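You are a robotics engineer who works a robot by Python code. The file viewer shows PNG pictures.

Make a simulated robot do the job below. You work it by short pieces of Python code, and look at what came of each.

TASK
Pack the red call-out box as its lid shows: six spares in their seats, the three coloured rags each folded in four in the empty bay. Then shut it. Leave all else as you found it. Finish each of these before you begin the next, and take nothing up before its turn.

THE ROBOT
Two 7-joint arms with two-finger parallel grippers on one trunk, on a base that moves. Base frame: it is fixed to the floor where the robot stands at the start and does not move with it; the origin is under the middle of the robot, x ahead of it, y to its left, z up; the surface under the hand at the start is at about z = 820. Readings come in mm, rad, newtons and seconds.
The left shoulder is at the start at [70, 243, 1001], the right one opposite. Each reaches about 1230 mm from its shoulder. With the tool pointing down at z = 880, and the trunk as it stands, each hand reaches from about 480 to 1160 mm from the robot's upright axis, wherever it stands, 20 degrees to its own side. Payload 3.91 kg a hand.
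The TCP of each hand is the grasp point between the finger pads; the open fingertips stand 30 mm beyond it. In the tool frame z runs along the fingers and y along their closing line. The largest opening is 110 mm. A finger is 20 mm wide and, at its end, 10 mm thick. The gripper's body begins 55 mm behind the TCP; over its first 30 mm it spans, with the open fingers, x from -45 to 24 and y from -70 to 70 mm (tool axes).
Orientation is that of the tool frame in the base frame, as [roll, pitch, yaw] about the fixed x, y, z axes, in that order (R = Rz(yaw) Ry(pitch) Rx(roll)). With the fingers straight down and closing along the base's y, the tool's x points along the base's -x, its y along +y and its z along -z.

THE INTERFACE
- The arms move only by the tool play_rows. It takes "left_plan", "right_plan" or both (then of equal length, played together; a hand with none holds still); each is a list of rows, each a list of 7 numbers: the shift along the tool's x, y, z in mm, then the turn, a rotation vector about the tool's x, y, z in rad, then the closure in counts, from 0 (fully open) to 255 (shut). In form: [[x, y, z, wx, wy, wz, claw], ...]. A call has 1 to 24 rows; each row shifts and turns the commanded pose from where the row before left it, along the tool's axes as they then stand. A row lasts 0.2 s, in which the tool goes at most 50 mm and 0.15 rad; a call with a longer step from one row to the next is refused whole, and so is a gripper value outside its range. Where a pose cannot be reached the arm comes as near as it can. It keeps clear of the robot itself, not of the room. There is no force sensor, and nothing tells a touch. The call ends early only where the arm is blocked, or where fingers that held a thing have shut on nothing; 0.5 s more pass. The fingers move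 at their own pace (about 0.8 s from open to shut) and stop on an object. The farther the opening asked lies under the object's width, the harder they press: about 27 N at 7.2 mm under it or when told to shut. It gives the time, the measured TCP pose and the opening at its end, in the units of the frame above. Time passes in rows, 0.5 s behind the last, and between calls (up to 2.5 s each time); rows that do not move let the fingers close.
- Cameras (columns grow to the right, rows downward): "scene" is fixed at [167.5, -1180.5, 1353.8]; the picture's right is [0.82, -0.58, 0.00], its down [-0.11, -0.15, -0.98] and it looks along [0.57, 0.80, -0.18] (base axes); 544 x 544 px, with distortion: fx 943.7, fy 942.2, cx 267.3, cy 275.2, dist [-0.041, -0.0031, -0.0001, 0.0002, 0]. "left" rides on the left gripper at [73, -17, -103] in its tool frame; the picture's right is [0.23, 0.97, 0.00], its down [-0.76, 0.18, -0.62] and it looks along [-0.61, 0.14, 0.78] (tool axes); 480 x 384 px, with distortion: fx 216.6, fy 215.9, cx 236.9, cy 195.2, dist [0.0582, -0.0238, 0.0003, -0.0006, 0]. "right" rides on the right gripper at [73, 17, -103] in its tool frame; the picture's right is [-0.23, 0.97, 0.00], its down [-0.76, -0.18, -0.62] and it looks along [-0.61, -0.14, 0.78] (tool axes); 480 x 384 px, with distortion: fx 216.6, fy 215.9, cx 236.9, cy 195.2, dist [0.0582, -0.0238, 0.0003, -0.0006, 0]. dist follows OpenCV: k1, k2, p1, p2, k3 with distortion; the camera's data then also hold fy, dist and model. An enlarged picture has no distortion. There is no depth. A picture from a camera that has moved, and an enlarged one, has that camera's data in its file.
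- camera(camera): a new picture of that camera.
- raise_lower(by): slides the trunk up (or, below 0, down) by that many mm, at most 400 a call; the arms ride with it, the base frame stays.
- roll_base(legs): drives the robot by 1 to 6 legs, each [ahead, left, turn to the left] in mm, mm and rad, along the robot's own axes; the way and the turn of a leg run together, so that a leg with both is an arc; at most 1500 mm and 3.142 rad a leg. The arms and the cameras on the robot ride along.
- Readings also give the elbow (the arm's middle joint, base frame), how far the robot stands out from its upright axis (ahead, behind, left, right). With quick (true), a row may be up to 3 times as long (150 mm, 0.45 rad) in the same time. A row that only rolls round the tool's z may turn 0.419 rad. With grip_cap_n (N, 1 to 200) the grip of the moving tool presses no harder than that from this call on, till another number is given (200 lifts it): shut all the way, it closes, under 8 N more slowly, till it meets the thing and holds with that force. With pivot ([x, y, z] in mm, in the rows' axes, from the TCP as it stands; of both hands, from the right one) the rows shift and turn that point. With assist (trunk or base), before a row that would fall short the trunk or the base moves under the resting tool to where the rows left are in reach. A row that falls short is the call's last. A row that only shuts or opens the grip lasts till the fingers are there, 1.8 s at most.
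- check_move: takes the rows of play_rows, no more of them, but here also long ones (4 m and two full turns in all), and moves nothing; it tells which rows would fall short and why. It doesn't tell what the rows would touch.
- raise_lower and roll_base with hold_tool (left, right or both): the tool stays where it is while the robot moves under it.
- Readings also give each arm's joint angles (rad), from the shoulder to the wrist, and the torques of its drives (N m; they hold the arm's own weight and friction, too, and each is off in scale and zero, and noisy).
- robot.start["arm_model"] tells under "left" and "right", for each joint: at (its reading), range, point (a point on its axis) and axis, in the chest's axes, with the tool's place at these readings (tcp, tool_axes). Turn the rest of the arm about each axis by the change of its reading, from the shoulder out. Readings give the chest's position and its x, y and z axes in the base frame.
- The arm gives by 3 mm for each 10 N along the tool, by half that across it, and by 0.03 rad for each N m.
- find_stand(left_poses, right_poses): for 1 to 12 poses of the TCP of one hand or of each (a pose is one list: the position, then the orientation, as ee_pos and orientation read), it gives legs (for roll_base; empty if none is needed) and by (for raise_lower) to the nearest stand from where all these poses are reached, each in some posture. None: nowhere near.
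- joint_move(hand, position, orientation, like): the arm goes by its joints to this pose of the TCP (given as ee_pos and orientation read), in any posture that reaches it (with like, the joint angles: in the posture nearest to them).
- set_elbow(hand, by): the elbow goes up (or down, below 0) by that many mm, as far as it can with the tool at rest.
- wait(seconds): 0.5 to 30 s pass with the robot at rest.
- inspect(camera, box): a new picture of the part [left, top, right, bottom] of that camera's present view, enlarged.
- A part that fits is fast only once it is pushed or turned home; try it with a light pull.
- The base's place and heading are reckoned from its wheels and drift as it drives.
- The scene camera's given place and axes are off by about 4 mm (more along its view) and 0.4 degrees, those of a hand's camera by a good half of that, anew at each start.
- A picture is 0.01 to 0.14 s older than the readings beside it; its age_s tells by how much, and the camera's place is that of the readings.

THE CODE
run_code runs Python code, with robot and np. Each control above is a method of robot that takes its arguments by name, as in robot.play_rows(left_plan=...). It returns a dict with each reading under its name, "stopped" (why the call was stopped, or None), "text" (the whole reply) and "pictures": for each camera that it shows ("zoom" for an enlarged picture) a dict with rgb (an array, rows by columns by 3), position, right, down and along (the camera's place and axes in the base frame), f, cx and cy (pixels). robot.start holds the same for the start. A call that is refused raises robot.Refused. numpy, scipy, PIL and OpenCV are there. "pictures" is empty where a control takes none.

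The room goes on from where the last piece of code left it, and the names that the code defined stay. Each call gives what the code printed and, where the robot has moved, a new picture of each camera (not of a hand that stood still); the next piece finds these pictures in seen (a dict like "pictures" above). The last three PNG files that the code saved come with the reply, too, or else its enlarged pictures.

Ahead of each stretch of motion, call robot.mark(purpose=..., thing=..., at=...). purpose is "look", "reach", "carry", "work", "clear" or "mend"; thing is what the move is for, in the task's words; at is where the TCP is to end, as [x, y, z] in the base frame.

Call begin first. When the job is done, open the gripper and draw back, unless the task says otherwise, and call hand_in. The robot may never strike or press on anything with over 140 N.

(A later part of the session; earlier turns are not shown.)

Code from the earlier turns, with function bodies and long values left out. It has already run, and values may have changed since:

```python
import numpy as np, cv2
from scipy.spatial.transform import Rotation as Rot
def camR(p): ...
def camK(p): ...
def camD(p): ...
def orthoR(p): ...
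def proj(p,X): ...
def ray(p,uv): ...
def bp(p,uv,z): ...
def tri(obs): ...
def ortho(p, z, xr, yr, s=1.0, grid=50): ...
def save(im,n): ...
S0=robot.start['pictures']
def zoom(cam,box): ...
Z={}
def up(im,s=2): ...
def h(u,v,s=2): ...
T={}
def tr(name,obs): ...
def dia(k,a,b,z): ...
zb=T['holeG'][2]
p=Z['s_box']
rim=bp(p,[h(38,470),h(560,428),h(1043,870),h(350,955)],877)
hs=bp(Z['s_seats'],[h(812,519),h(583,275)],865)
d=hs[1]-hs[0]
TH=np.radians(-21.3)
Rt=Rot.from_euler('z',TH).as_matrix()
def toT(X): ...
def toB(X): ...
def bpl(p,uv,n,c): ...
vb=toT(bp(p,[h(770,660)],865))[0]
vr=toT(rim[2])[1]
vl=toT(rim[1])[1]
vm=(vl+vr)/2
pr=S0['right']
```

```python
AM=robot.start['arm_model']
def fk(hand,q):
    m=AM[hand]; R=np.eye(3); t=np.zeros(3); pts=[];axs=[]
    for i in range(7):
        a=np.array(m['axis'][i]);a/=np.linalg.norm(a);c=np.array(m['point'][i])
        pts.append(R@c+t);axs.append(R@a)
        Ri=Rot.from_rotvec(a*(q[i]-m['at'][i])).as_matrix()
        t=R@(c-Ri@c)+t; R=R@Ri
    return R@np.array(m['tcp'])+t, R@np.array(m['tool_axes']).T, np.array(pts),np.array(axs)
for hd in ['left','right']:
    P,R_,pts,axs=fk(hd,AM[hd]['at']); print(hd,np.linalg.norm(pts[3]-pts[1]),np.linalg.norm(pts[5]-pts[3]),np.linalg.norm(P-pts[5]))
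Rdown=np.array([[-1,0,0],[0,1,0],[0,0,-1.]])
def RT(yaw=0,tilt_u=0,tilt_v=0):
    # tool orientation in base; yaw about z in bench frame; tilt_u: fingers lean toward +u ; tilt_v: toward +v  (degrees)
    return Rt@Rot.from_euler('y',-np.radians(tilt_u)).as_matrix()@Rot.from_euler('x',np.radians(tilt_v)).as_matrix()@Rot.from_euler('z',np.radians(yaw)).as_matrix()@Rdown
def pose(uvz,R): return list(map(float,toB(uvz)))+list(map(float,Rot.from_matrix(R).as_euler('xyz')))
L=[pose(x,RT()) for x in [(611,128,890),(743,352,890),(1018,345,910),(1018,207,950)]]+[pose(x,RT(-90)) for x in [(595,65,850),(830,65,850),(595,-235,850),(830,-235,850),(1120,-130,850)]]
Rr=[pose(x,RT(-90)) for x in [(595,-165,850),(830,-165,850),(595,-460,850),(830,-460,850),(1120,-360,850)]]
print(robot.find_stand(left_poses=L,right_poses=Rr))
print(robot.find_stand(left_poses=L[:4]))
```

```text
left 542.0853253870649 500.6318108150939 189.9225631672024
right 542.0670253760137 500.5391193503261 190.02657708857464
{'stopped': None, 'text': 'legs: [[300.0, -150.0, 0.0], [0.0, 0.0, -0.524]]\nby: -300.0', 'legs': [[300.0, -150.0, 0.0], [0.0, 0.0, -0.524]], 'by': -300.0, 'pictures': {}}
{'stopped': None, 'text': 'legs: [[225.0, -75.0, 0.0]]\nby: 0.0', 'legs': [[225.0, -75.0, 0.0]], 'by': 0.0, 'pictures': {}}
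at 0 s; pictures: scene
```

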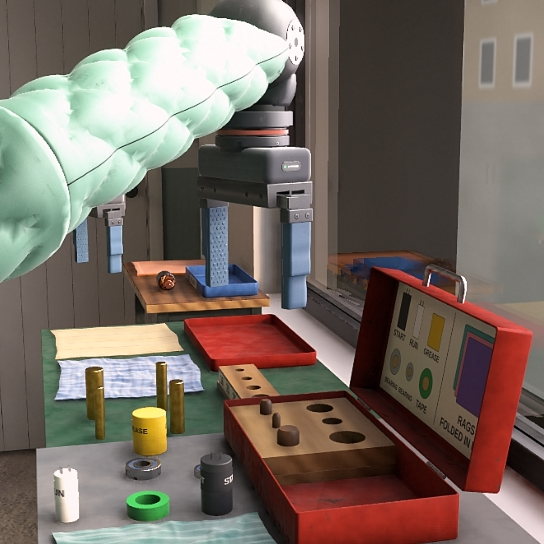

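```python
def leg_to(cur,goal):
    dth=goal[2]-cur[2]; c,s=np.cos(cur[2]),np.sin(cur[2])
    d=np.array([[c,s],[-s,c]])@(np.array(goal[:2])-np.array(cur[:2]))
    if abs(dth)>1e-4:
        V=np.array([[np.sin(dth),-(1-np.cos(dth))],[1-np.cos(dth),np.sin(dth)]])/dth; d=np.linalg.solve(V,d)
    return [float(d[0]),float(d[1]),float(dth)]
g=toB([150,-50,0]); leg=leg_to(robot.start['robot x, y, heading'],[g[0],g[1],TH]); print(leg)
robot.mark(purpose='reach',thing='spares',at=[float(x) for x in toB([948,127,1126])])
last=robot.roll_base(legs=[leg]); print(last['text'])
```

```text
[141.66115935074578, -75.2641453551374, -0.3717551306747922]
t: 2.5
left_ee_pos: [930.4, -224.6, 1126.0]
left_orientation: [3.14, -0.002, 2.768]
left_gripper_width: 110.0
left_joint angles: [2.154, 0.654, -1.805, 1.578, 2.023, -1.696, 0.899]
left_joint torques: [41.37, -9.8, 19.84, -5.29, -0.31, 0.65, 0.07]
left_elbow: [745.0, 242.0, 1242.0]
right_ee_pos: [529.0, -795.6, 1214.3]
right_orientation: [3.142, 0.0, 2.768]
right_gripper_width: 110.0
right_joint angles: [2.784, 1.084, -2.33, 1.733, -1.038, 1.852, -2.621]
right_joint torques: [27.34, -35.44, 14.96, -8.43, -0.31, -0.67, 0.06]
right_elbow: [46.0, -827.0, 1251.0]
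trunk travel left (down, up): [-446.0, 494.0]
robot x, y, heading: [125.2, -97.8, -0.375]
stands out: [850.0, 270.0, 630.0, 800.0]
chest position: [133.6, -103.3, 999.8]
chest axes: [[0.9312, -0.3645, -0.0081], [0.3646, 0.9312, 0.0018], [0.0069, -0.0046, 1.0]]
at 3 s; pictures: scene, right, left
```

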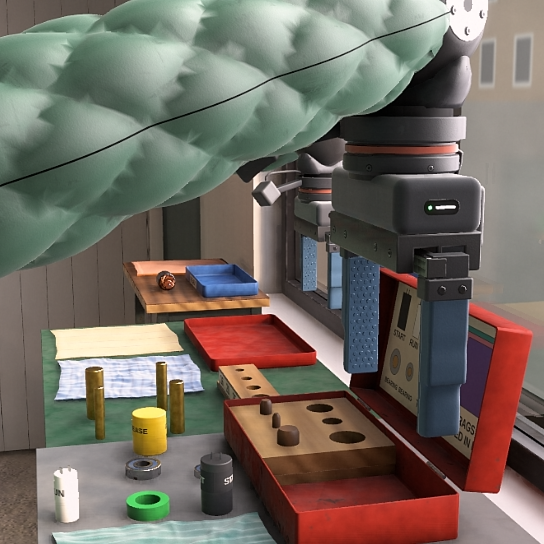

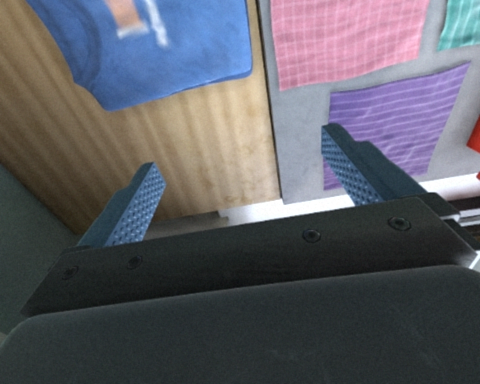

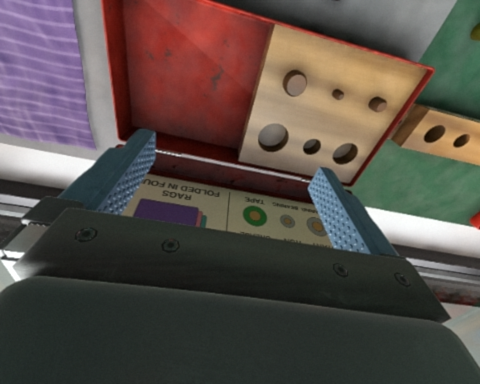

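```python
V={}
V['L1_seats']=zoom('left',[245,55,400,180])
V['L1_lid']=zoom('left',[110,150,340,250])
V['L1_full']=seen['left']
V['R1_full']=seen['right']
V['S1_seats']=zoom('scene',[250,375,380,505])
V['L1_pose']=(last['left_ee_pos'],last['left_orientation'])
save(up(V['L1_seats']['rgb']),'a.png');save(up(V['L1_lid']['rgb'])[::-1,::-1],'b.png')
print({a:b for a,b in V['L1_seats'].items() if a!='rgb'})
print(type(last['left_ee_pos']),last['left_ee_pos'],last['left_orientation'])
```

```text
{'position': array([ 855.9, -214.7, 1228.5]), 'right': array([0.1424, 0.9898, 0.002 ]), 'down': array([ 0.7751, -0.1128,  0.6218]), 'along': array([ 0.6157, -0.0869, -0.7832]), 'f': 675.6, 'cx': -21.2, 'cy': 430.4, 'age_s': 0.027}
<class 'list'> [930.4, -224.6, 1126.0] [3.14, -0.002, 2.768]
at 3 s; pictures: a.png, b.png
```

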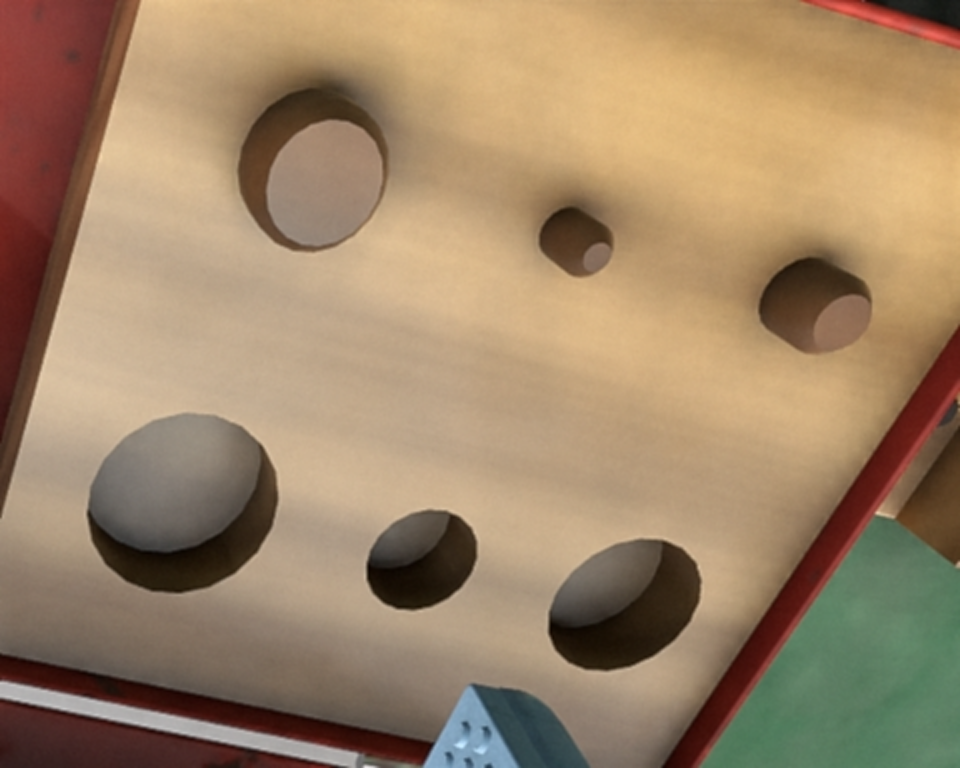

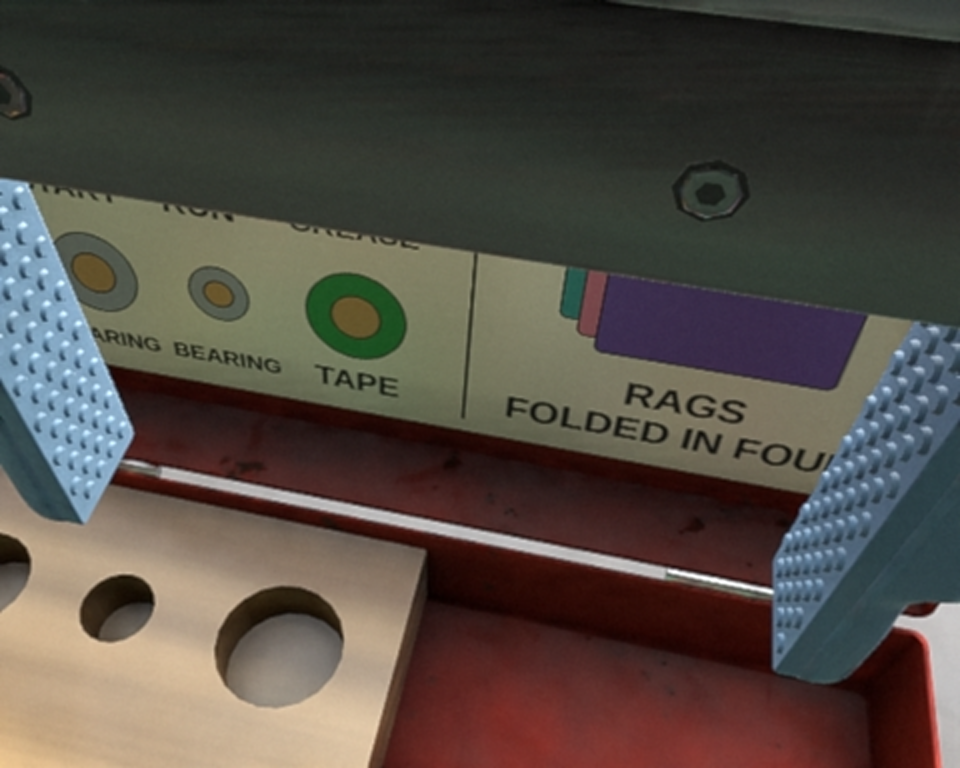

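```python
from scipy.optimize import least_squares
from scipy.ndimage import map_coordinates, gaussian_filter
from scipy.spatial.transform import Slerp
def cur(hand): return np.array(last[hand+'_ee_pos'],float),Rot.from_euler('xyz',last[hand+'_orientation']).as_matrix()
def claw(w): return float(np.clip(round(255*(1-w/110.)),0,255))
GR={'left':110.,'right':110.}
def dense(P0,R0,w0,wps):
    # wps: dicts p (base), R, w (opening), r (corner radius), v (max mm per row on the way to it)
    Ps=[P0]+[np.array(w['p'],float) for w in wps]; Rs=[R0]; Ws=[w0]
    for w in wps: Rs.append(w.get('R',Rs[-1])); Ws.append(w.get('w',Ws[-1]))
    n=len(wps); Ls=[np.linalg.norm(Ps[i+1]-Ps[i]) for i in range(n)]
    M=200; s=np.linspace(0,n,n*M+1); seg=np.minimum(s.astype(int),n-1); f=s-seg
    Pa=np.array(Ps); P=Pa[seg]*(1-f[:,None])+Pa[seg+1]*f[:,None]
    for i in range(1,n):
        r=wps[i-1].get('r',0)
        if r<=0 or min(Ls[i-1],Ls[i])<1e-6: continue
        a=min(r/Ls[i-1],1. if i==1 else .5); b=min(r/Ls[i],1. if i==n-1 else .5)
        A=Pa[i]+(Pa[i-1]-Pa[i])*a; B=Pa[i]+(Pa[i+1]-Pa[i])*b
        m=(s>=i-a)&(s<=i+b); t=np.where(s[m]<i,.5*(s[m]-i+a)/a,.5+.5*(s[m]-i)/b)[:,None]
        P[m]=(1-t)**2*A+2*t*(1-t)*Pa[i]+t*t*B
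    R=Slerp(np.arange(n+1),Rot.from_matrix(np.array(Rs)))(s)
    W=np.interp(s,np.arange(n+1),Ws); v=np.array([w.get('v',42) for w in wps],float)[seg]
    return s,P,R,W,v
def timing(ds,v,acc=14):
    v=v.copy(); v[0]=0; v[-1]=0
    for i in range(1,len(v)): v[i]=min(v[i],np.sqrt(v[i-1]**2+2*acc*ds[i-1]))
    for i in range(len(v)-2,-1,-1): v[i]=min(v[i],np.sqrt(v[i+1]**2+2*acc*ds[i]))
    return np.r_[0,np.cumsum(2*ds/np.maximum(v[1:]+v[:-1],1e-9))]
def steplen(P,R): return np.maximum(np.maximum(np.linalg.norm(np.diff(P,axis=0),axis=1),(R[:-1].inv()*R[1:]).magnitude()*42/0.135),1e-6)
def torows(P0,R0,poses):
    rows=[];P,R=P0,R0
    for Pn,Rn,w in poses:
        rows.append([float(x) for x in R.T@(Pn-P)]+[float(x) for x in Rot.from_matrix(R.T@Rn).as_rotvec()]+[claw(w)]); P,R=Pn,Rn
    return rows
CMD={}
def plan(acc=14,**hands):
    D={}
    for hd,wps in hands.items():
        P0,R0=CMD.get(hd) or cur(hd); D[hd]=(P0,R0)+dense(P0,R0,GR[hd],wps)
    same=len({len(d[2]) for d in D.values()})==1
    ts={}
    if same:
        ds=np.max([steplen(d[3],d[4]) for d in D.values()],0); v=np.min([d[6] for d in D.values()],0)
        t=timing(ds,v,acc); ts={hd:t for hd in D}
    else:
        ts={hd:timing(steplen(d[3],d[4]),d[6],acc) for hd,d in D.items()}
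    N=max(1,int(np.ceil(max(t[-1] for t in ts.values())-1e-3))); out={}
    for hd,(P0,R0,s,P,R,W,v) in D.items():
        t=ts[hd]; k=np.interp(np.arange(1,N+1)*t[-1]/N,t,np.arange(len(s)))
        sl=Slerp(np.arange(len(s)),R)(k).as_matrix()
        poses=[(np.array([np.interp(kk,np.arange(len(s)),P[:,j]) for j in range(3)]),sl[i],np.interp(kk,np.arange(len(s)),W)) for i,kk in enumerate(k)]
        out[hd]=(torows(P0,R0,poses),poses)
    return out
def report():
    for hd in ['left','right']:
        P,R=cur(hd); e=''
        if hd in CMD: e=' err %s rot %s'%(toT(P-CMD[hd][0]).round(1),toT(Rot.from_matrix(R@CMD[hd][1].T).as_rotvec()).round(3))
        print(hd,'T',toT(P).round(1),'w',last[hd+'_gripper_width'],e,'q',np.round(last[hd+'_joint angles'],2).tolist())
def check(pl):
    n=len(next(iter(pl.values()))[0]); k=int(np.ceil(n/24))
    args={}
    for hd,(rows,poses) in pl.items():
        P0,R0=CMD.get(hd) or cur(hd); ps=poses[::-1][::k][::-1]; args[hd+'_plan']=torows(P0,R0,ps)
    print(n,'rows;',robot.check_move(**args)['text'])
def play(pl,quiet=False,**kw):
    global last
    n=len(next(iter(pl.values()))[0]); k=int(np.ceil(n/24)); m=int(np.ceil(n/k))
    for a in range(0,n,m):
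        last=robot.play_rows(**{hd+'_plan':pl[hd][0][a:a+m] for hd in pl},**kw)
        if last['stopped']:
            print('STOPPED',last['stopped'],last['text']); CMD.clear(); report(); raise RuntimeError('stopped')
        for hd in pl:
            P,R,w=pl[hd][1][min(a+m,n)-1]; CMD[hd]=(P,R); GR[hd]=w
    if not quiet: report()
    return last
def grip(quiet=False,cap=None,**ws):
    global last
    kw={} if cap is None else {'grip_cap_n':cap}
    last=robot.play_rows(**{hd+'_plan':[[0,0,0,0,0,0,claw(w)]] for hd,w in ws.items()},**kw)
    GR.update(ws)
    if last['stopped']: print('STOPPED',last['stopped'])
    if not quiet: report()
def W(u,v,z,R=None,**k):
    d=dict(p=toB([u,v,z]),**k)
    if R is not None: d['R']=R
    return d
def mark(purpose,thing,uvz): robot.mark(purpose=purpose,thing=thing,at=[float(x) for x in toB(uvz)])
def circ(c,r,a): 
    return toB(np.stack([c[0]+r*np.cos(a),c[1]+r*np.sin(a),np.full(len(a),c[2])],1))
def edge_pts(p,c,r,a0=0,a1=360,n=60,search=4,pp=None,thr=4,sig=0.7):
    pp=pp or p
    a=np.radians(np.linspace(a0,a1,n,endpoint=False)); uv=proj(pp,circ(c,r,a)); t=proj(pp,circ(c,r,a+.01))-uv
    nn=np.stack([t[:,1],-t[:,0]],1); nn/=np.linalg.norm(nn,axis=1,keepdims=True)+1e-12
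    im=p['rgb'].astype(float); im=np.stack([gaussian_filter(im[...,k],sig) for k in range(3)],-1); H,Wd=im.shape[:2]
    o=np.arange(-search,search+.01,.25); out=[]
    for q,m in zip(uv,nn):
        if not(search+1<q[0]<Wd-search-2 and search+1<q[1]<H-search-2): continue
        xy=q+o[:,None]*m
        f=lambda xy:np.stack([map_coordinates(im[...,k],[xy[:,1],xy[:,0]],order=1) for k in range(3)],1)
        g=np.linalg.norm(f(xy+.6*m)-f(xy-.6*m),axis=1); i=g.argmax()
        if g[i]<thr or i<2 or i>len(o)-3: continue
        w=np.clip(g-.6*g[i],0,None)*(np.abs(o-o[i])<1.6); out.append(q+m*(w@o)/w.sum())
    return np.array(out)
def fit_plane_circle(p,uv,z,r=None):
    X=toT(bp(p,uv,z))[:,:2]; c0=X.mean(0)
    A=np.c_[2*X,np.ones(len(X))]; s=np.linalg.lstsq(A,(X**2).sum(1),rcond=None)[0]; c0=s[:2]; r0=np.sqrt(s[2]+c0@c0)
    if r is None:
        o=least_squares(lambda x:np.linalg.norm(X-x[:2],axis=1)-x[2],np.r_[c0,r0],loss='soft_l1',f_scale=.15); return o.x,np.median(np.abs(o.fun))
    o=least_squares(lambda x:np.linalg.norm(X-x[:2],axis=1)-r,c0,loss='soft_l1',f_scale=.15); return np.r_[o.x,r],np.median(np.abs(o.fun))
def find_circle(p,c,r,a0=0,a1=360,searches=(8,4,2.5),fixr=False,pp=None,**k):
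    c=np.array(c,float); pp=pp or p
    for s in searches:
        uv=edge_pts(p,c,r,a0,a1,search=s,pp=pp,**k); x,e=fit_plane_circle(pp,uv,c[2],r if fixr else None); c[:2]=x[:2]; r=x[2]
    return c,r,e,uv
def overlay(p,circles=(),pts=(),s=2,pp=None):
    im=up(p['rgb'],s).copy(); pp=pp or p
    for c,r in circles:
        uv=(proj(pp,circ(c,r,np.linspace(0,2*np.pi,90)))+.5)*s-.5
        for q in uv:
            if 0<=q[0]<im.shape[1]-1 and 0<=q[1]<im.shape[0]-1: cv2.circle(im,(int(round(q[0])),int(round(q[1]))),1,(0,255,255),-1)
    for uv in pts:
        for q in (np.array(uv).reshape(-1,2)+.5)*s-.5: cv2.circle(im,(int(round(q[0])),int(round(q[1]))),1,(255,0,0),-1)
    return im
EO=[]  # (view, camera kind, feature, edge points)
seeds={'hG':((183,502),(812,519),865,26.7),'hR':((421,559),(686,384),865,15.8),'hS':((624,604),(583,275),865,21.8),
       'pT':((325,184),(319,444),886.5,13),'pS':((597,257),(220,318),886.5,3.2),'pB':((842,320),(134,207),886.5,6.5)}
F={}
for vn,kind,ix in [('L1_seats','left',0),('S1_seats','scene',1)]:
    p=V[vn]; cs=[];ps=[]
    for k,sd in seeds.items():
        c=toT(bp(p,[h(*sd[ix])],sd[2]))[0]
        c,r,e,uv=find_circle(p,c,sd[3],searches=(3,2,1.5)); print(vn,k,c.round(2),round(2*r,2),round(e,3),len(uv)); cs.append((c,r)); ps.append(uv)
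        EO.append((vn,kind,k,uv)); F.setdefault(k,np.r_[c,r])
    save(overlay(p,cs,ps),vn+'.png')
```

```text
L1_seats hG [1016.51  209.82  865.  ] 53.74 0.098 60
L1_seats hR [1016.62  283.38  865.  ] 31.59 0.058 60
L1_seats hS [1016.71  348.84  865.  ] 43.59 0.065 60
L1_seats pT [926.08 210.65 886.5 ] 27.21 0.144 53
L1_seats pS [925.97 279.92 886.5 ] 6.51 0.035 52
L1_seats pB [926.08 346.47 886.5 ] 13.38 0.045 55
S1_seats hG [1017.39  207.68  865.  ] 53.22 0.125 60
S1_seats hR [1017.43  279.99  865.  ] 31.43 0.092 60
S1_seats hS [1017.49  344.33  865.  ] 43.25 0.118 60
S1_seats pT [927.59 208.56 886.5 ] 26.13 0.061 57
S1_seats pS [927.68 276.94 886.5 ] 6.33 0.061 59
S1_seats pB [927.76 342.34 886.5 ] 13.1 0.057 59
at 3 s; pictures: L1_seats.png, S1_seats.png
```

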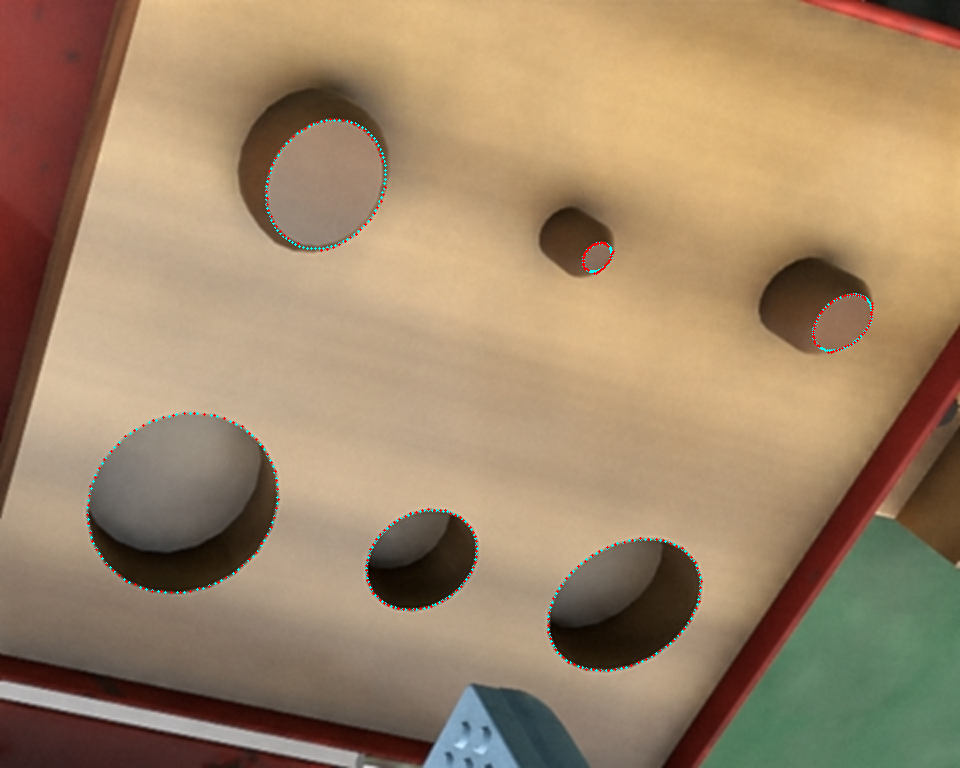

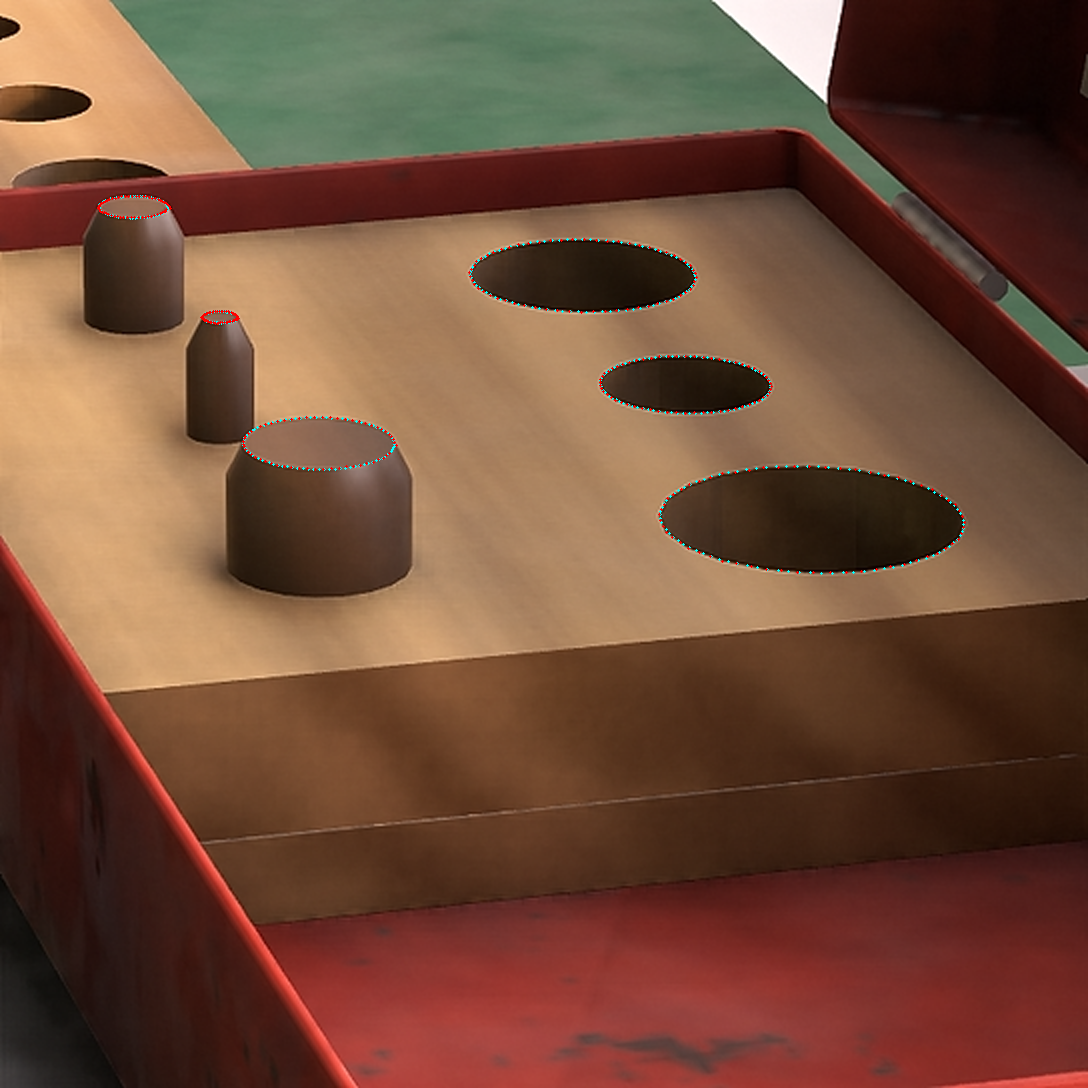

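```python
R0=RT()
pl=plan(left=[W(735,131,1010,R0,w=84,r=90),W(712,132,925,R0,w=78)])
check(pl)
mark('reach','tape',[712,132,850])
play(pl)
```

```text
11 rows; every row is in reach
left T [711.1 132.3 925.7] w 79.0  err [-0.9  0.3  0.7] rot [0.002 0.004 0.   ] q [2.1, 0.92, -1.89, 2.29, 1.87, -1.45, 1.31]
right T [ 782.3 -549.4 1213.8] w 110.0  q [2.78, 1.08, -2.33, 1.73, -1.04, 1.85, -2.62]
at 6 s; pictures: scene, left
```

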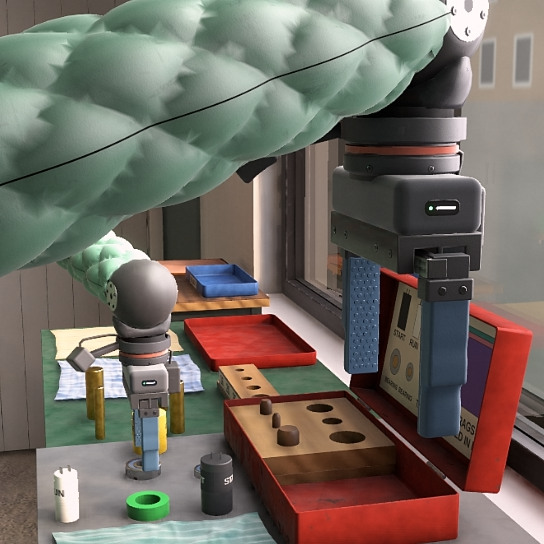

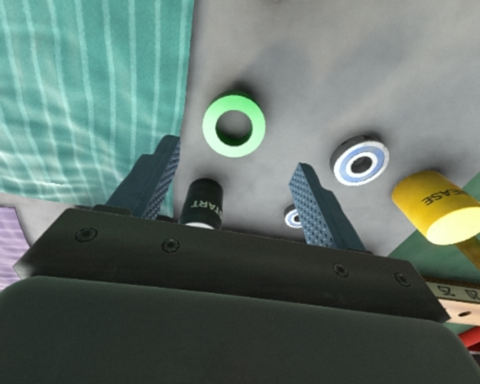

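```python
V['L2_tape']=zoom('left',[150,75,330,219])
V['L2_b']=zoom('left',[320,120,480,248])
V['S2_f']=zoom('scene',[100,400,230,530])
V['L2_pose']=cur('left')
save(up(V['L2_tape']['rgb']),'a.png');save(up(V['L2_b']['rgb']),'b.png');save(up(V['S2_f']['rgb']),'c.png')
```

```text
at 6 s; pictures: a.png, b.png, c.png
```

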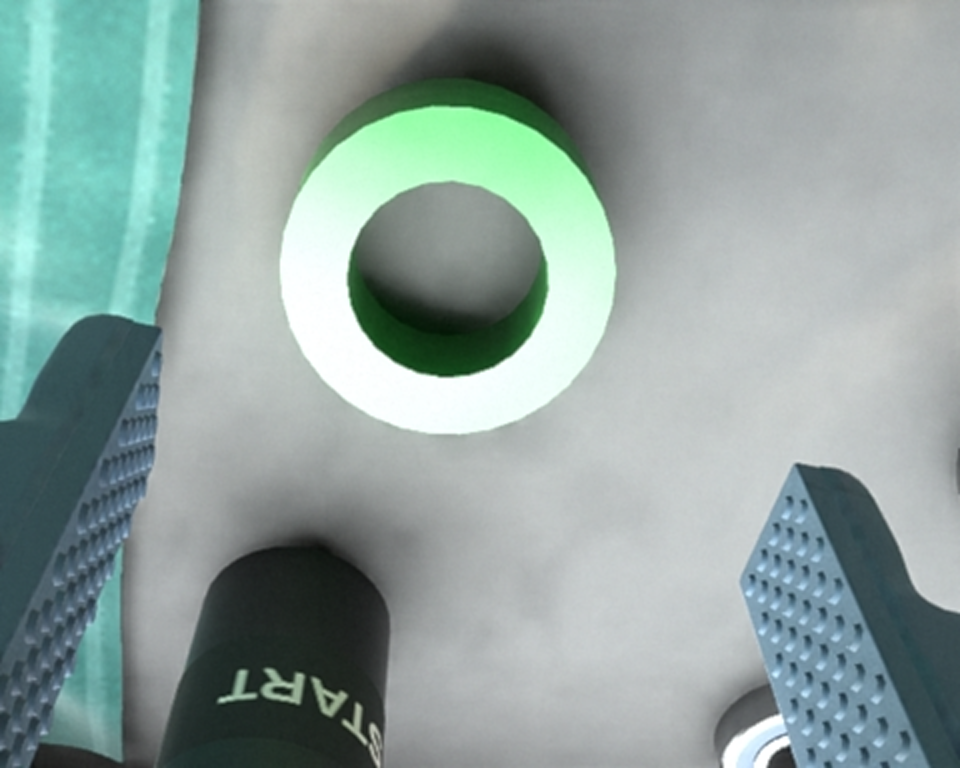

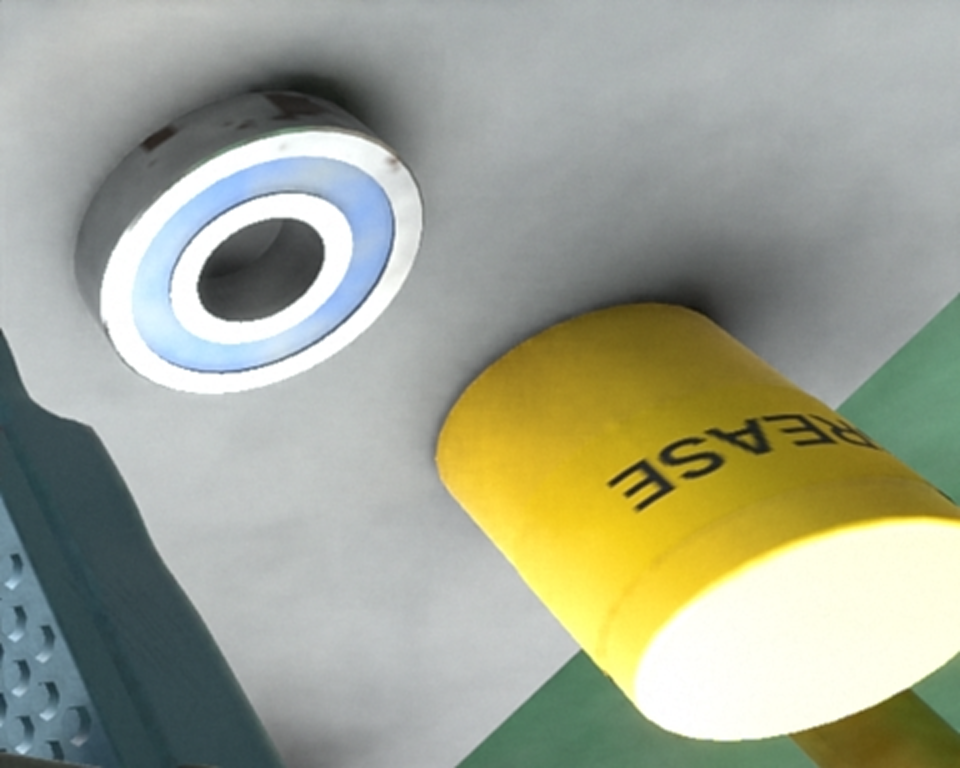

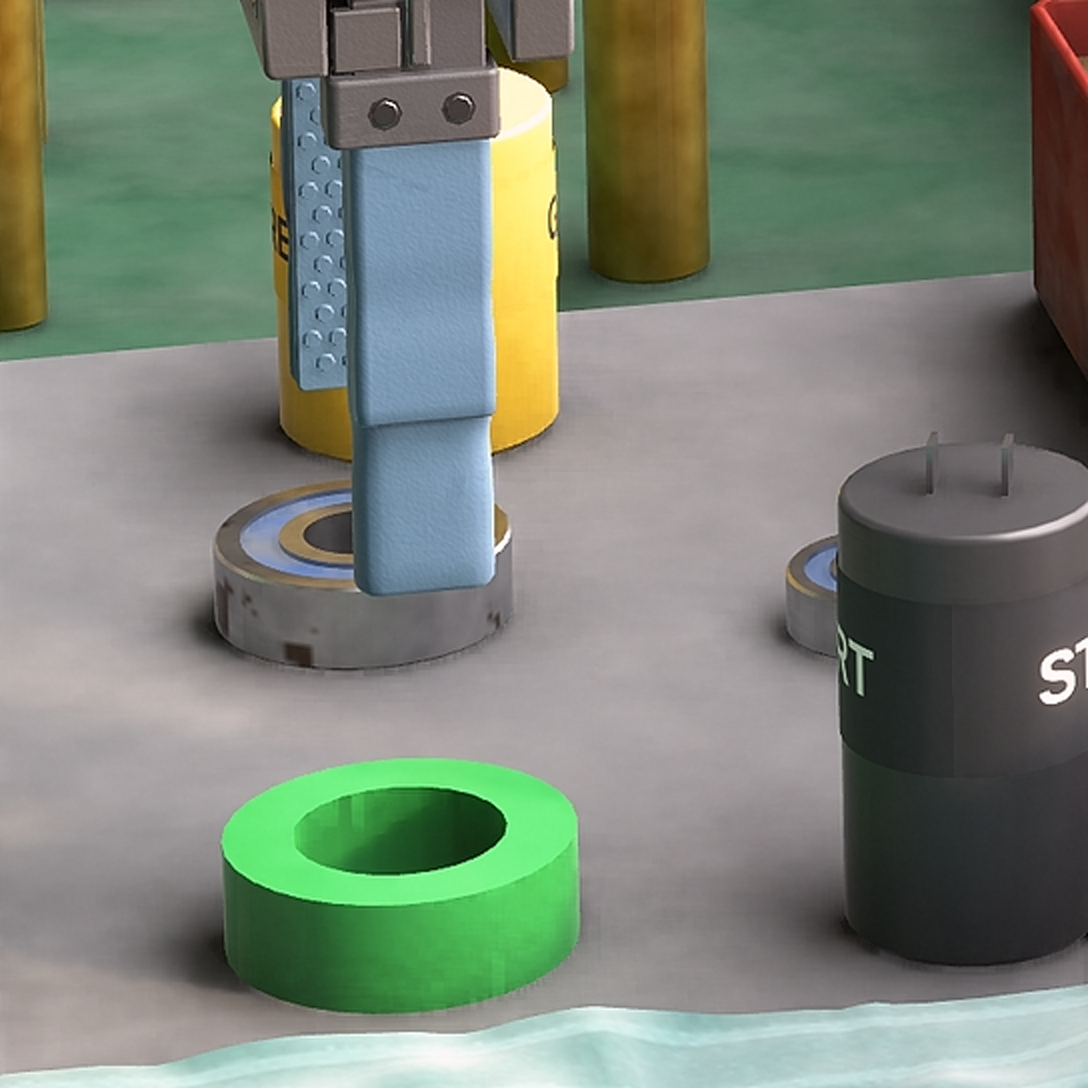

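```python
def corr(p,d,e=None):
    R=orthoR(p); q=dict(p); pos=p['position']+R@d[:3]; R2=R@Rot.from_rotvec(d[3:]*1e-3).as_matrix()
    if e is not None:
        pos=pos+e[:3]; R2=Rot.from_rotvec(e[3:]*1e-3).as_matrix()@R2
    q['position']=pos; q['right'],q['down'],q['along']=R2.T; return q
CAL={'left':np.zeros(6),'scene':np.zeros(6),'right':np.zeros(6)}
def C(p,kind): return corr(p,CAL[kind])
def addobs(vn,kind,k,seed,z,r,a0=0,a1=360,searches=(4,2,1.5),c=None):
    p=V[vn]; pp=C(p,kind)
    if c is None: c=toT(bp(pp,[h(*seed)],z))[0]
    c,r,e,uv=find_circle(p,c,r,a0,a1,searches=searches,pp=pp); print(vn,k,c.round(2),round(2*r,2),round(e,3),len(uv))
    EO.append((vn,kind,k,uv)); F.setdefault(k,np.r_[c,r]); return c,r,uv
V['S0_a']=Z['s_a']
addobs('L2_tape','left','tapeI',(448,278),835,16.8); addobs('L2_tape','left','tapeO',(448,270),835,28,c=F['tapeI'][:3])
addobs('S0_a','scene','tapeI',(275,831),835,16.8); addobs('S0_a','scene','tapeO',(275,831),835,28)
addobs('L2_b','left','bigI',(261,270),832,10.4); addobs('S0_a','scene','bigI',(238,533),832,10.4,searches=(2,1.5))
PO=[] # (view,kind,pose,opening,(sx,sy),uv)
for s_,uv in [((1,-1),(161,328)),((-1,-1),(154,465)),((1,1),(796,464)),((-1,1),(741,582))]:
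    PO.append(('L2_tape','left',V['L2_pose'],79.0,s_,h(*uv)))
P,R=V['L2_pose']
for vn,kind,ps,w,s_,uv in PO:
    X=bpl(V[vn],[uv],R[:,2],(P+30*R[:,2])@R[:,2])[0]; print(s_,(R.T@(X-P)).round(2))
ZG={'hG':'blk','hR':'blk','hS':'blk','pT':'peg','pS':'peg','pB':'peg','tapeI':'tape','tapeO':'tape'}
CG={'tapeO':'tapeI'}
def BA(verbose=True):
    global FT
    feats=sorted({e[2] for e in EO}); vs=sorted({e[0].split('_')[0] for e in EO if e[1]=='left'})
    zg=sorted({ZG.get(k,k) for k in feats}); cg=sorted({CG.get(k,k) for k in feats})
    names=['left','scene','tip']+['v'+v for v in vs]+['z'+z for z in zg]+['c'+c for c in cg]+['r'+k for k in feats]
    init={'left':CAL['left'],'scene':CAL['scene'],'tip':np.array([9.,30,0])}
    for v in vs: init['v'+v]=np.zeros(6)
    for k in feats: init['z'+ZG.get(k,k)]=F[k][2:3]; init['c'+CG.get(k,k)]=F[k][:2]; init['r'+k]=F[k][3:4]
    sl={};i=0
    for n in names: sl[n]=slice(i,i+len(init[n])); i+=len(init[n])
    x0=np.concatenate([init[n] for n in names])
    rays=[ray(V[vn],uv)@orthoR(V[vn]) for vn,kind,k,uv in EO]
    def res(x):
        g=lambda n:x[sl[n]]; out=[]; cams={}
        for (vn,kind,k,uv),rc in zip(EO,rays):
            if vn not in cams: cams[vn]=corr(V[vn],g(kind),g('v'+vn.split('_')[0]) if kind=='left' else None)
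            p=cams[vn]; d=rc@camR(p).T; z=g('z'+ZG.get(k,k))[0]; t=(z-p['position'][2])/d[:,2]
            X=toT(p['position']+d*t[:,None])[:,:2]; e=np.linalg.norm(X-g('c'+CG.get(k,k)),axis=1)-g('r'+k)[0]
            out.append(e/(0.12*np.sqrt(len(e)/6)*(1.6 if kind=='scene' else 1)))
        hw,tz,dw=g('tip')
        for vn,kind,(P,R),w,s_,uv in PO:
            X=P+R@np.array([s_[0]*hw,s_[1]*(w+dw)/2,tz]); p=corr(V[vn],g(kind))
            out.append((proj(p,X)[0]-uv)/p['f']*150/0.35)
        out+= [g('left')/np.array([2,2,2,3.5,3.5,3.5]),g('scene')/np.array([6,6,9,8,8,8]),(g('tip')-[9,30,0])/[1.5,.6,.8]]
        for v in vs: out.append(g('v'+v)/np.array([.35,.35,.35,.8,.8,.8]))
        return np.concatenate(out)
    o=least_squares(res,x0,loss='soft_l1',f_scale=1.0); x=o.x; g=lambda n:x[sl[n]]
    cov=np.linalg.pinv(o.jac.T@o.jac); sd=np.sqrt(np.diag(cov))
    CAL['left']=g('left').copy(); CAL['scene']=g('scene').copy(); FT=g('tip').copy()
    for k in feats: F[k]=np.r_[g('c'+CG.get(k,k)),g('z'+ZG.get(k,k)),g('r'+k)]
    if verbose:
        print('cost',round(o.cost,1))
        for n in ['left','scene','tip']+['v'+v for v in vs]: print(n,g(n).round(2),'sd',sd[sl[n]].round(2))
        for k in feats: print(k,F[k].round(2),'sd',sd[sl['c'+CG.get(k,k)]].round(2),sd[sl['z'+ZG.get(k,k)]].round(2))
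BA()
```

```text
L2_tape tapeI [712.39 129.17 835.  ] 34.09 0.036 60
L2_tape tapeO [712.45 129.18 835.  ] 56.95 0.036 60
S0_a tapeI [713.9  126.42 835.  ] 33.45 0.063 60
S0_a tapeO [713.86 126.36 835.  ] 55.55 0.094 59
L2_b bigI [721.98 265.44 832.  ] 20.72 0.03 60
S0_a bigI [723.38 259.27 832.  ] 20.49 0.033 60
(1, -1) [  8.84 -40.07  30.  ]
(-1, -1) [-10.3  -39.65  30.  ]
(1, 1) [ 8.76 41.43 30.  ]
(-1, 1) [-10.56  41.48  30.  ]
cost 39.4
left [-0.69 -0.87  2.26  1.48  0.8   0.94] sd [0.43 0.62 1.86 2.67 2.46 2.14]
scene [ 1.03  0.86 -1.49  1.6  -1.74  3.57] sd [3.17 2.03 2.96 0.83 2.47 1.31]
tip [ 9.42 29.84  0.63] sd [0.23 0.62 0.96]
vL1 [-0.07  0.04  0.03  0.12  0.1  -0.17] sd [0.35 0.35 0.34 0.79 0.8  0.76]
vL2 [ 0.06 -0.04 -0.03  0.01 -0.06  0.12] sd [0.35 0.35 0.34 0.78 0.8  0.75]
bigI [721.32 262.79 832.64  10.23] sd [1.07 0.89] [1.88]
hG [1015.51  208.83  865.55   26.66] sd [1.36 0.78] [1.83]
hR [1015.67  281.78  865.55   15.7 ] sd [1.42 0.91] [1.83]
hS [1015.8   346.73  865.55   21.65] sd [1.49 1.07] [1.83]
pB [925.88 344.12 887.51   6.62] sd [1.33 0.98] [1.8]
pS [925.74 278.16 887.51   3.22] sd [1.26 0.83] [1.8]
pT [925.73 209.4  887.51  13.32] sd [1.2  0.71] [1.8]
tapeI [711.81 128.58 835.75  16.77] sd [1.   0.52] [1.83]
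tapeO [711.81 128.58 835.75  27.97] sd [1.   0.52] [1.83]
at 6 s; pictures: none, as the robot has not moved
```

```python
mark('reach','tape',[712,128.6,851])
play(plan(left=[W(712.3,128.5,880,R0,w=70,r=15),W(712.3,128.5,851,R0,w=68,v=20)]))
V['L3_tape']=zoom('left',[150,110,330,254]); V['L3_pose']=cur('left')
grip(left=0,cap=14)
V['L4_tape']=zoom('left',[150,110,330,254]); V['L4_pose']=cur('left')
V['S4_f']=zoom('scene',[100,440,200,540])
save(up(V['L3_tape']['rgb']),'a.png');save(up(V['L4_tape']['rgb']),'b.png');save(up(V['S4_f']['rgb']),'c.png')
```

```text
Traceback (most recent call last):
  File "code16", line 3, in <module>
    play(plan(left=[W(712.3,128.5,880,R0,w=70,r=15),W(712.3,128.5,851,R0,w=68,v=20)]))
                                                    ~^^^^^^^^^^^^^^^^^^^^^^^^^^^^^^
TypeError: W() got multiple values for argument 'v'
at 6 s; pictures: none, as the robot has not moved
```

```python
def W(u_,v_,z_,R=None,**k):
    d=dict(p=toB([u_,v_,z_]),**k)
    if R is not None: d['R']=R
    return d
mark('reach','tape',[712,128.6,851])
play(plan(left=[W(712.3,128.5,880,R0,w=70,r=15),W(712.3,128.5,851,R0,w=68,v=20)]))
V['L3_tape']=zoom('left',[150,110,330,254]); V['L3_pose']=cur('left')
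grip(left=0,cap=14)
V['L4_tape']=zoom('left',[150,110,330,254]); V['L4_pose']=cur('left')
V['S4_f']=zoom('scene',[100,440,200,540])
save(up(V['L3_tape']['rgb']),'a.png');save(up(V['L4_tape']['rgb']),'b.png');save(up(V['S4_f']['rgb']),'c.png')
```

```text
left T [711.2 129.3 851.5] w 70.0  err [-1.1  0.8  0.5] rot [ 0.002 -0.003  0.   ] q [2.01, 0.9, -1.96, 2.32, 1.73, -1.37, 1.35]
right T [ 782.3 -549.3 1213.9] w 110.0  q [2.78, 1.08, -2.33, 1.73, -1.04, 1.85, -2.62]
left T [711.6 128.7 852.3] w 55.0  err [-0.7  0.2  1.3] rot [ 0.002  0.002 -0.002] q [2.01, 0.9, -1.96, 2.32, 1.74, -1.37, 1.34]
right T [ 782.3 -549.4 1213.8] w 110.0  q [2.78, 1.08, -2.33, 1.73, -1.04, 1.85, -2.62]
at 8 s; pictures: scene, left, a.png, b.png, c.png
```

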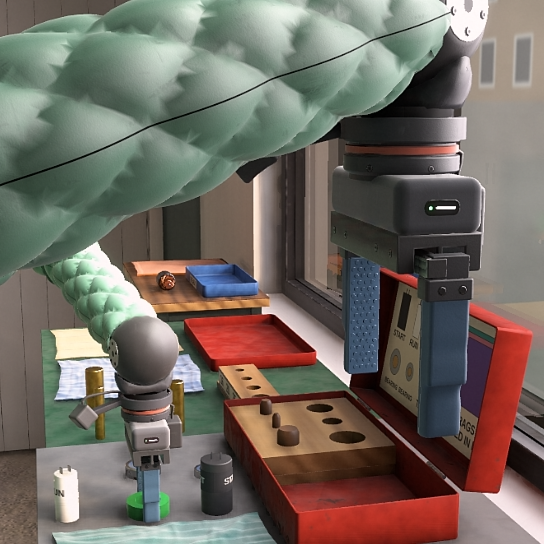

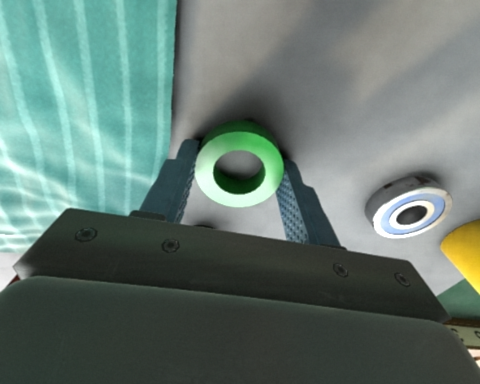

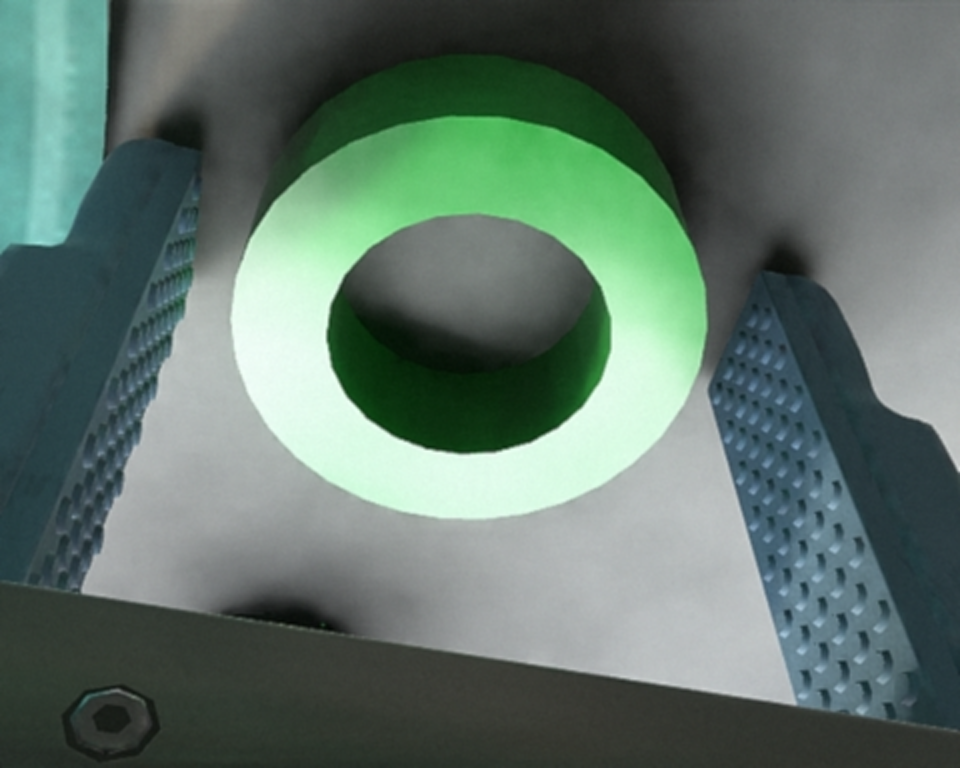

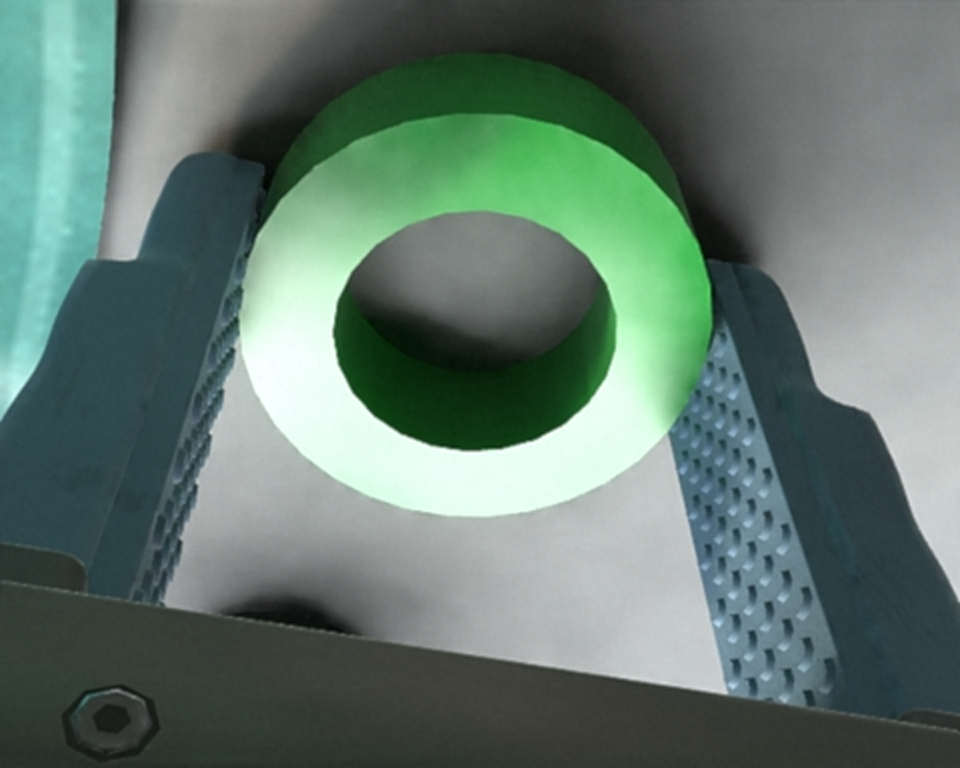

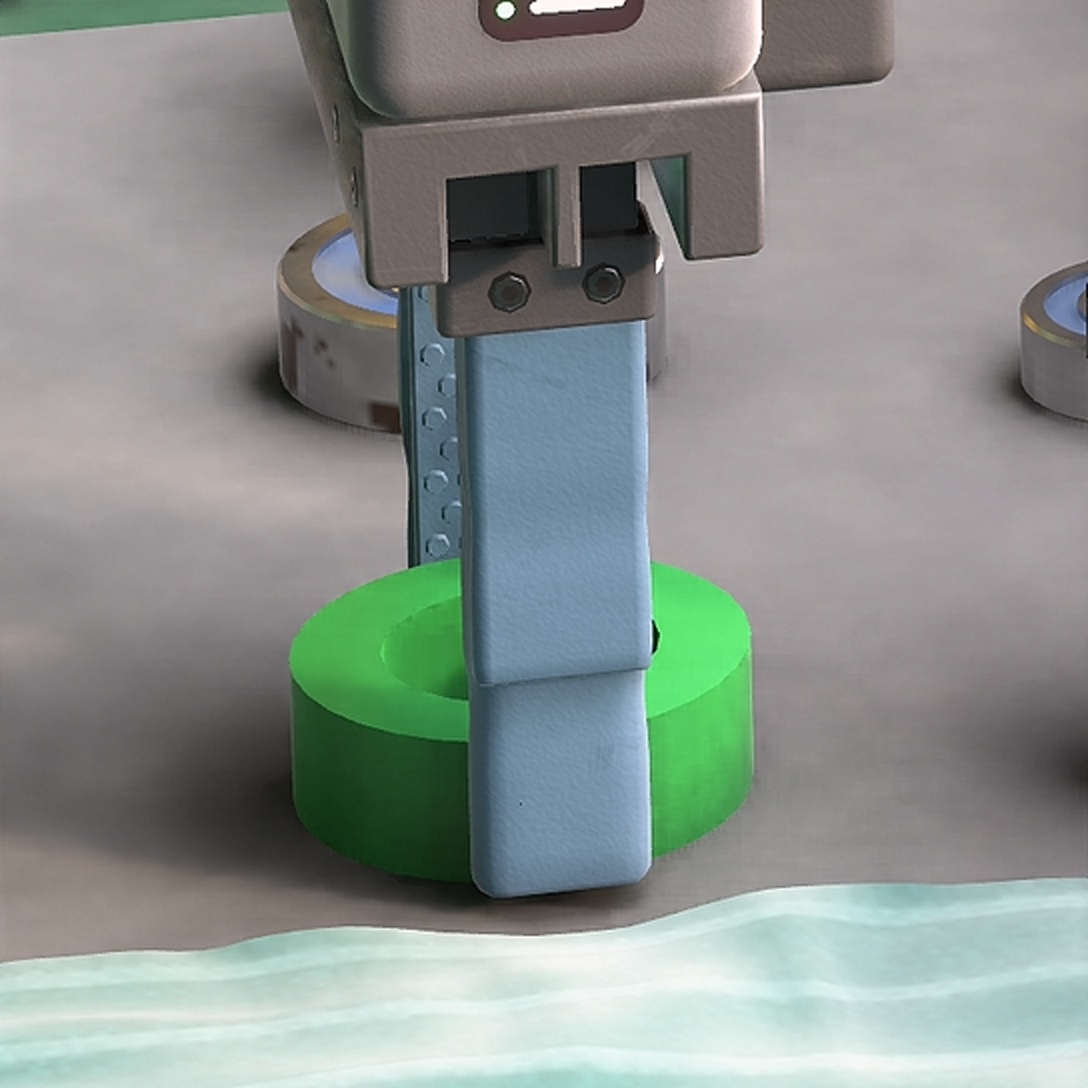

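```python
for a in ['L3','L4']:
    P,R=V[a+'_pose']; p=V[a+'_tape']
    print(toT(p['position']).round(2),(R.T@(p['position']-P)).round(2),(R.T@orthoR(p)).round(4).ravel())
print(Rot.from_matrix(orthoR(V['L3_tape'])@orthoR(V['L4_tape']).T).as_rotvec().round(4))
addobs('L3_tape','left','tapeI',None,835.7,16.8,c=F['tapeI'][:3],searches=(8,3,1.5)); addobs('L3_tape','left','tapeO',None,835.7,28,c=F['tapeI'][:3],searches=(8,3,1.5))
for s_,uv in [((1,-1),(201,150)),((1,1),(763,270)),((-1,1),(709,392))]:
    PO.append(('L3_tape','left',V['L3_pose'],70.0,s_,h(*uv)))
BA()
```

```text
[637.56 111.19 953.7 ] [  73.36  -17.92 -102.45] [ 2.270e-01 -7.617e-01 -6.068e-01  9.739e-01  1.774e-01  1.417e-01
 -3.000e-04 -6.232e-01  7.821e-01]
[638.43 110.89 954.8 ] [  73.31  -17.75 -102.38] [ 2.282e-01 -7.613e-01 -6.069e-01  9.736e-01  1.788e-01  1.418e-01
  5.000e-04 -6.232e-01  7.820e-01]
[-0.001  -0.0047  0.0009]
L3_tape tapeI [711.8  128.67 835.75] 33.59 0.037 60
L3_tape tapeO [711.83 128.67 835.75] 55.95 0.033 60
cost 41.4
left [-0.71 -0.83  2.19  1.59  1.07  0.93] sd [0.38 0.6  2.07 2.29 2.33 1.98]
scene [ 1.13  0.8  -1.34  1.63 -1.87  3.59] sd [3.09 2.11 2.67 0.81 2.38 1.26]
tip [ 9.56 29.84  0.88] sd [0.21 0.62 1.06]
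vL1 [-0.07  0.05  0.03  0.12  0.1  -0.18] sd [0.35 0.35 0.34 0.78 0.79 0.76]
vL2 [ 0.07 -0.01 -0.01  0.03 -0.08  0.14] sd [0.28 0.27 0.29 0.76 0.76 0.74]
vL3 [-0.   -0.04 -0.02  0.    0.01 -0.01] sd [0.28 0.27 0.29 0.78 0.78 0.8 ]
bigI [721.25 262.84 832.76  10.23] sd [1.12 0.72] [1.94]
hG [1015.4   208.87  865.68   26.66] sd [1.37 0.76] [1.94]
hR [1015.56  281.83  865.68   15.69] sd [1.43 0.87] [1.94]
hS [1015.68  346.78  865.68   21.65] sd [1.49 1.02] [1.94]
pB [925.77 344.15 887.63   6.62] sd [1.36 0.92] [1.91]
pS [925.64 278.19 887.63   3.22] sd [1.29 0.78] [1.91]
pT [925.64 209.43 887.63  13.32] sd [1.24 0.68] [1.91]
tapeI [711.76 128.63 835.87  16.78] sd [1.06 0.41] [1.91]
tapeO [711.76 128.63 835.87  27.96] sd [1.06 0.41] [1.91]
at 8 s; pictures: none, as the robot has not moved
```

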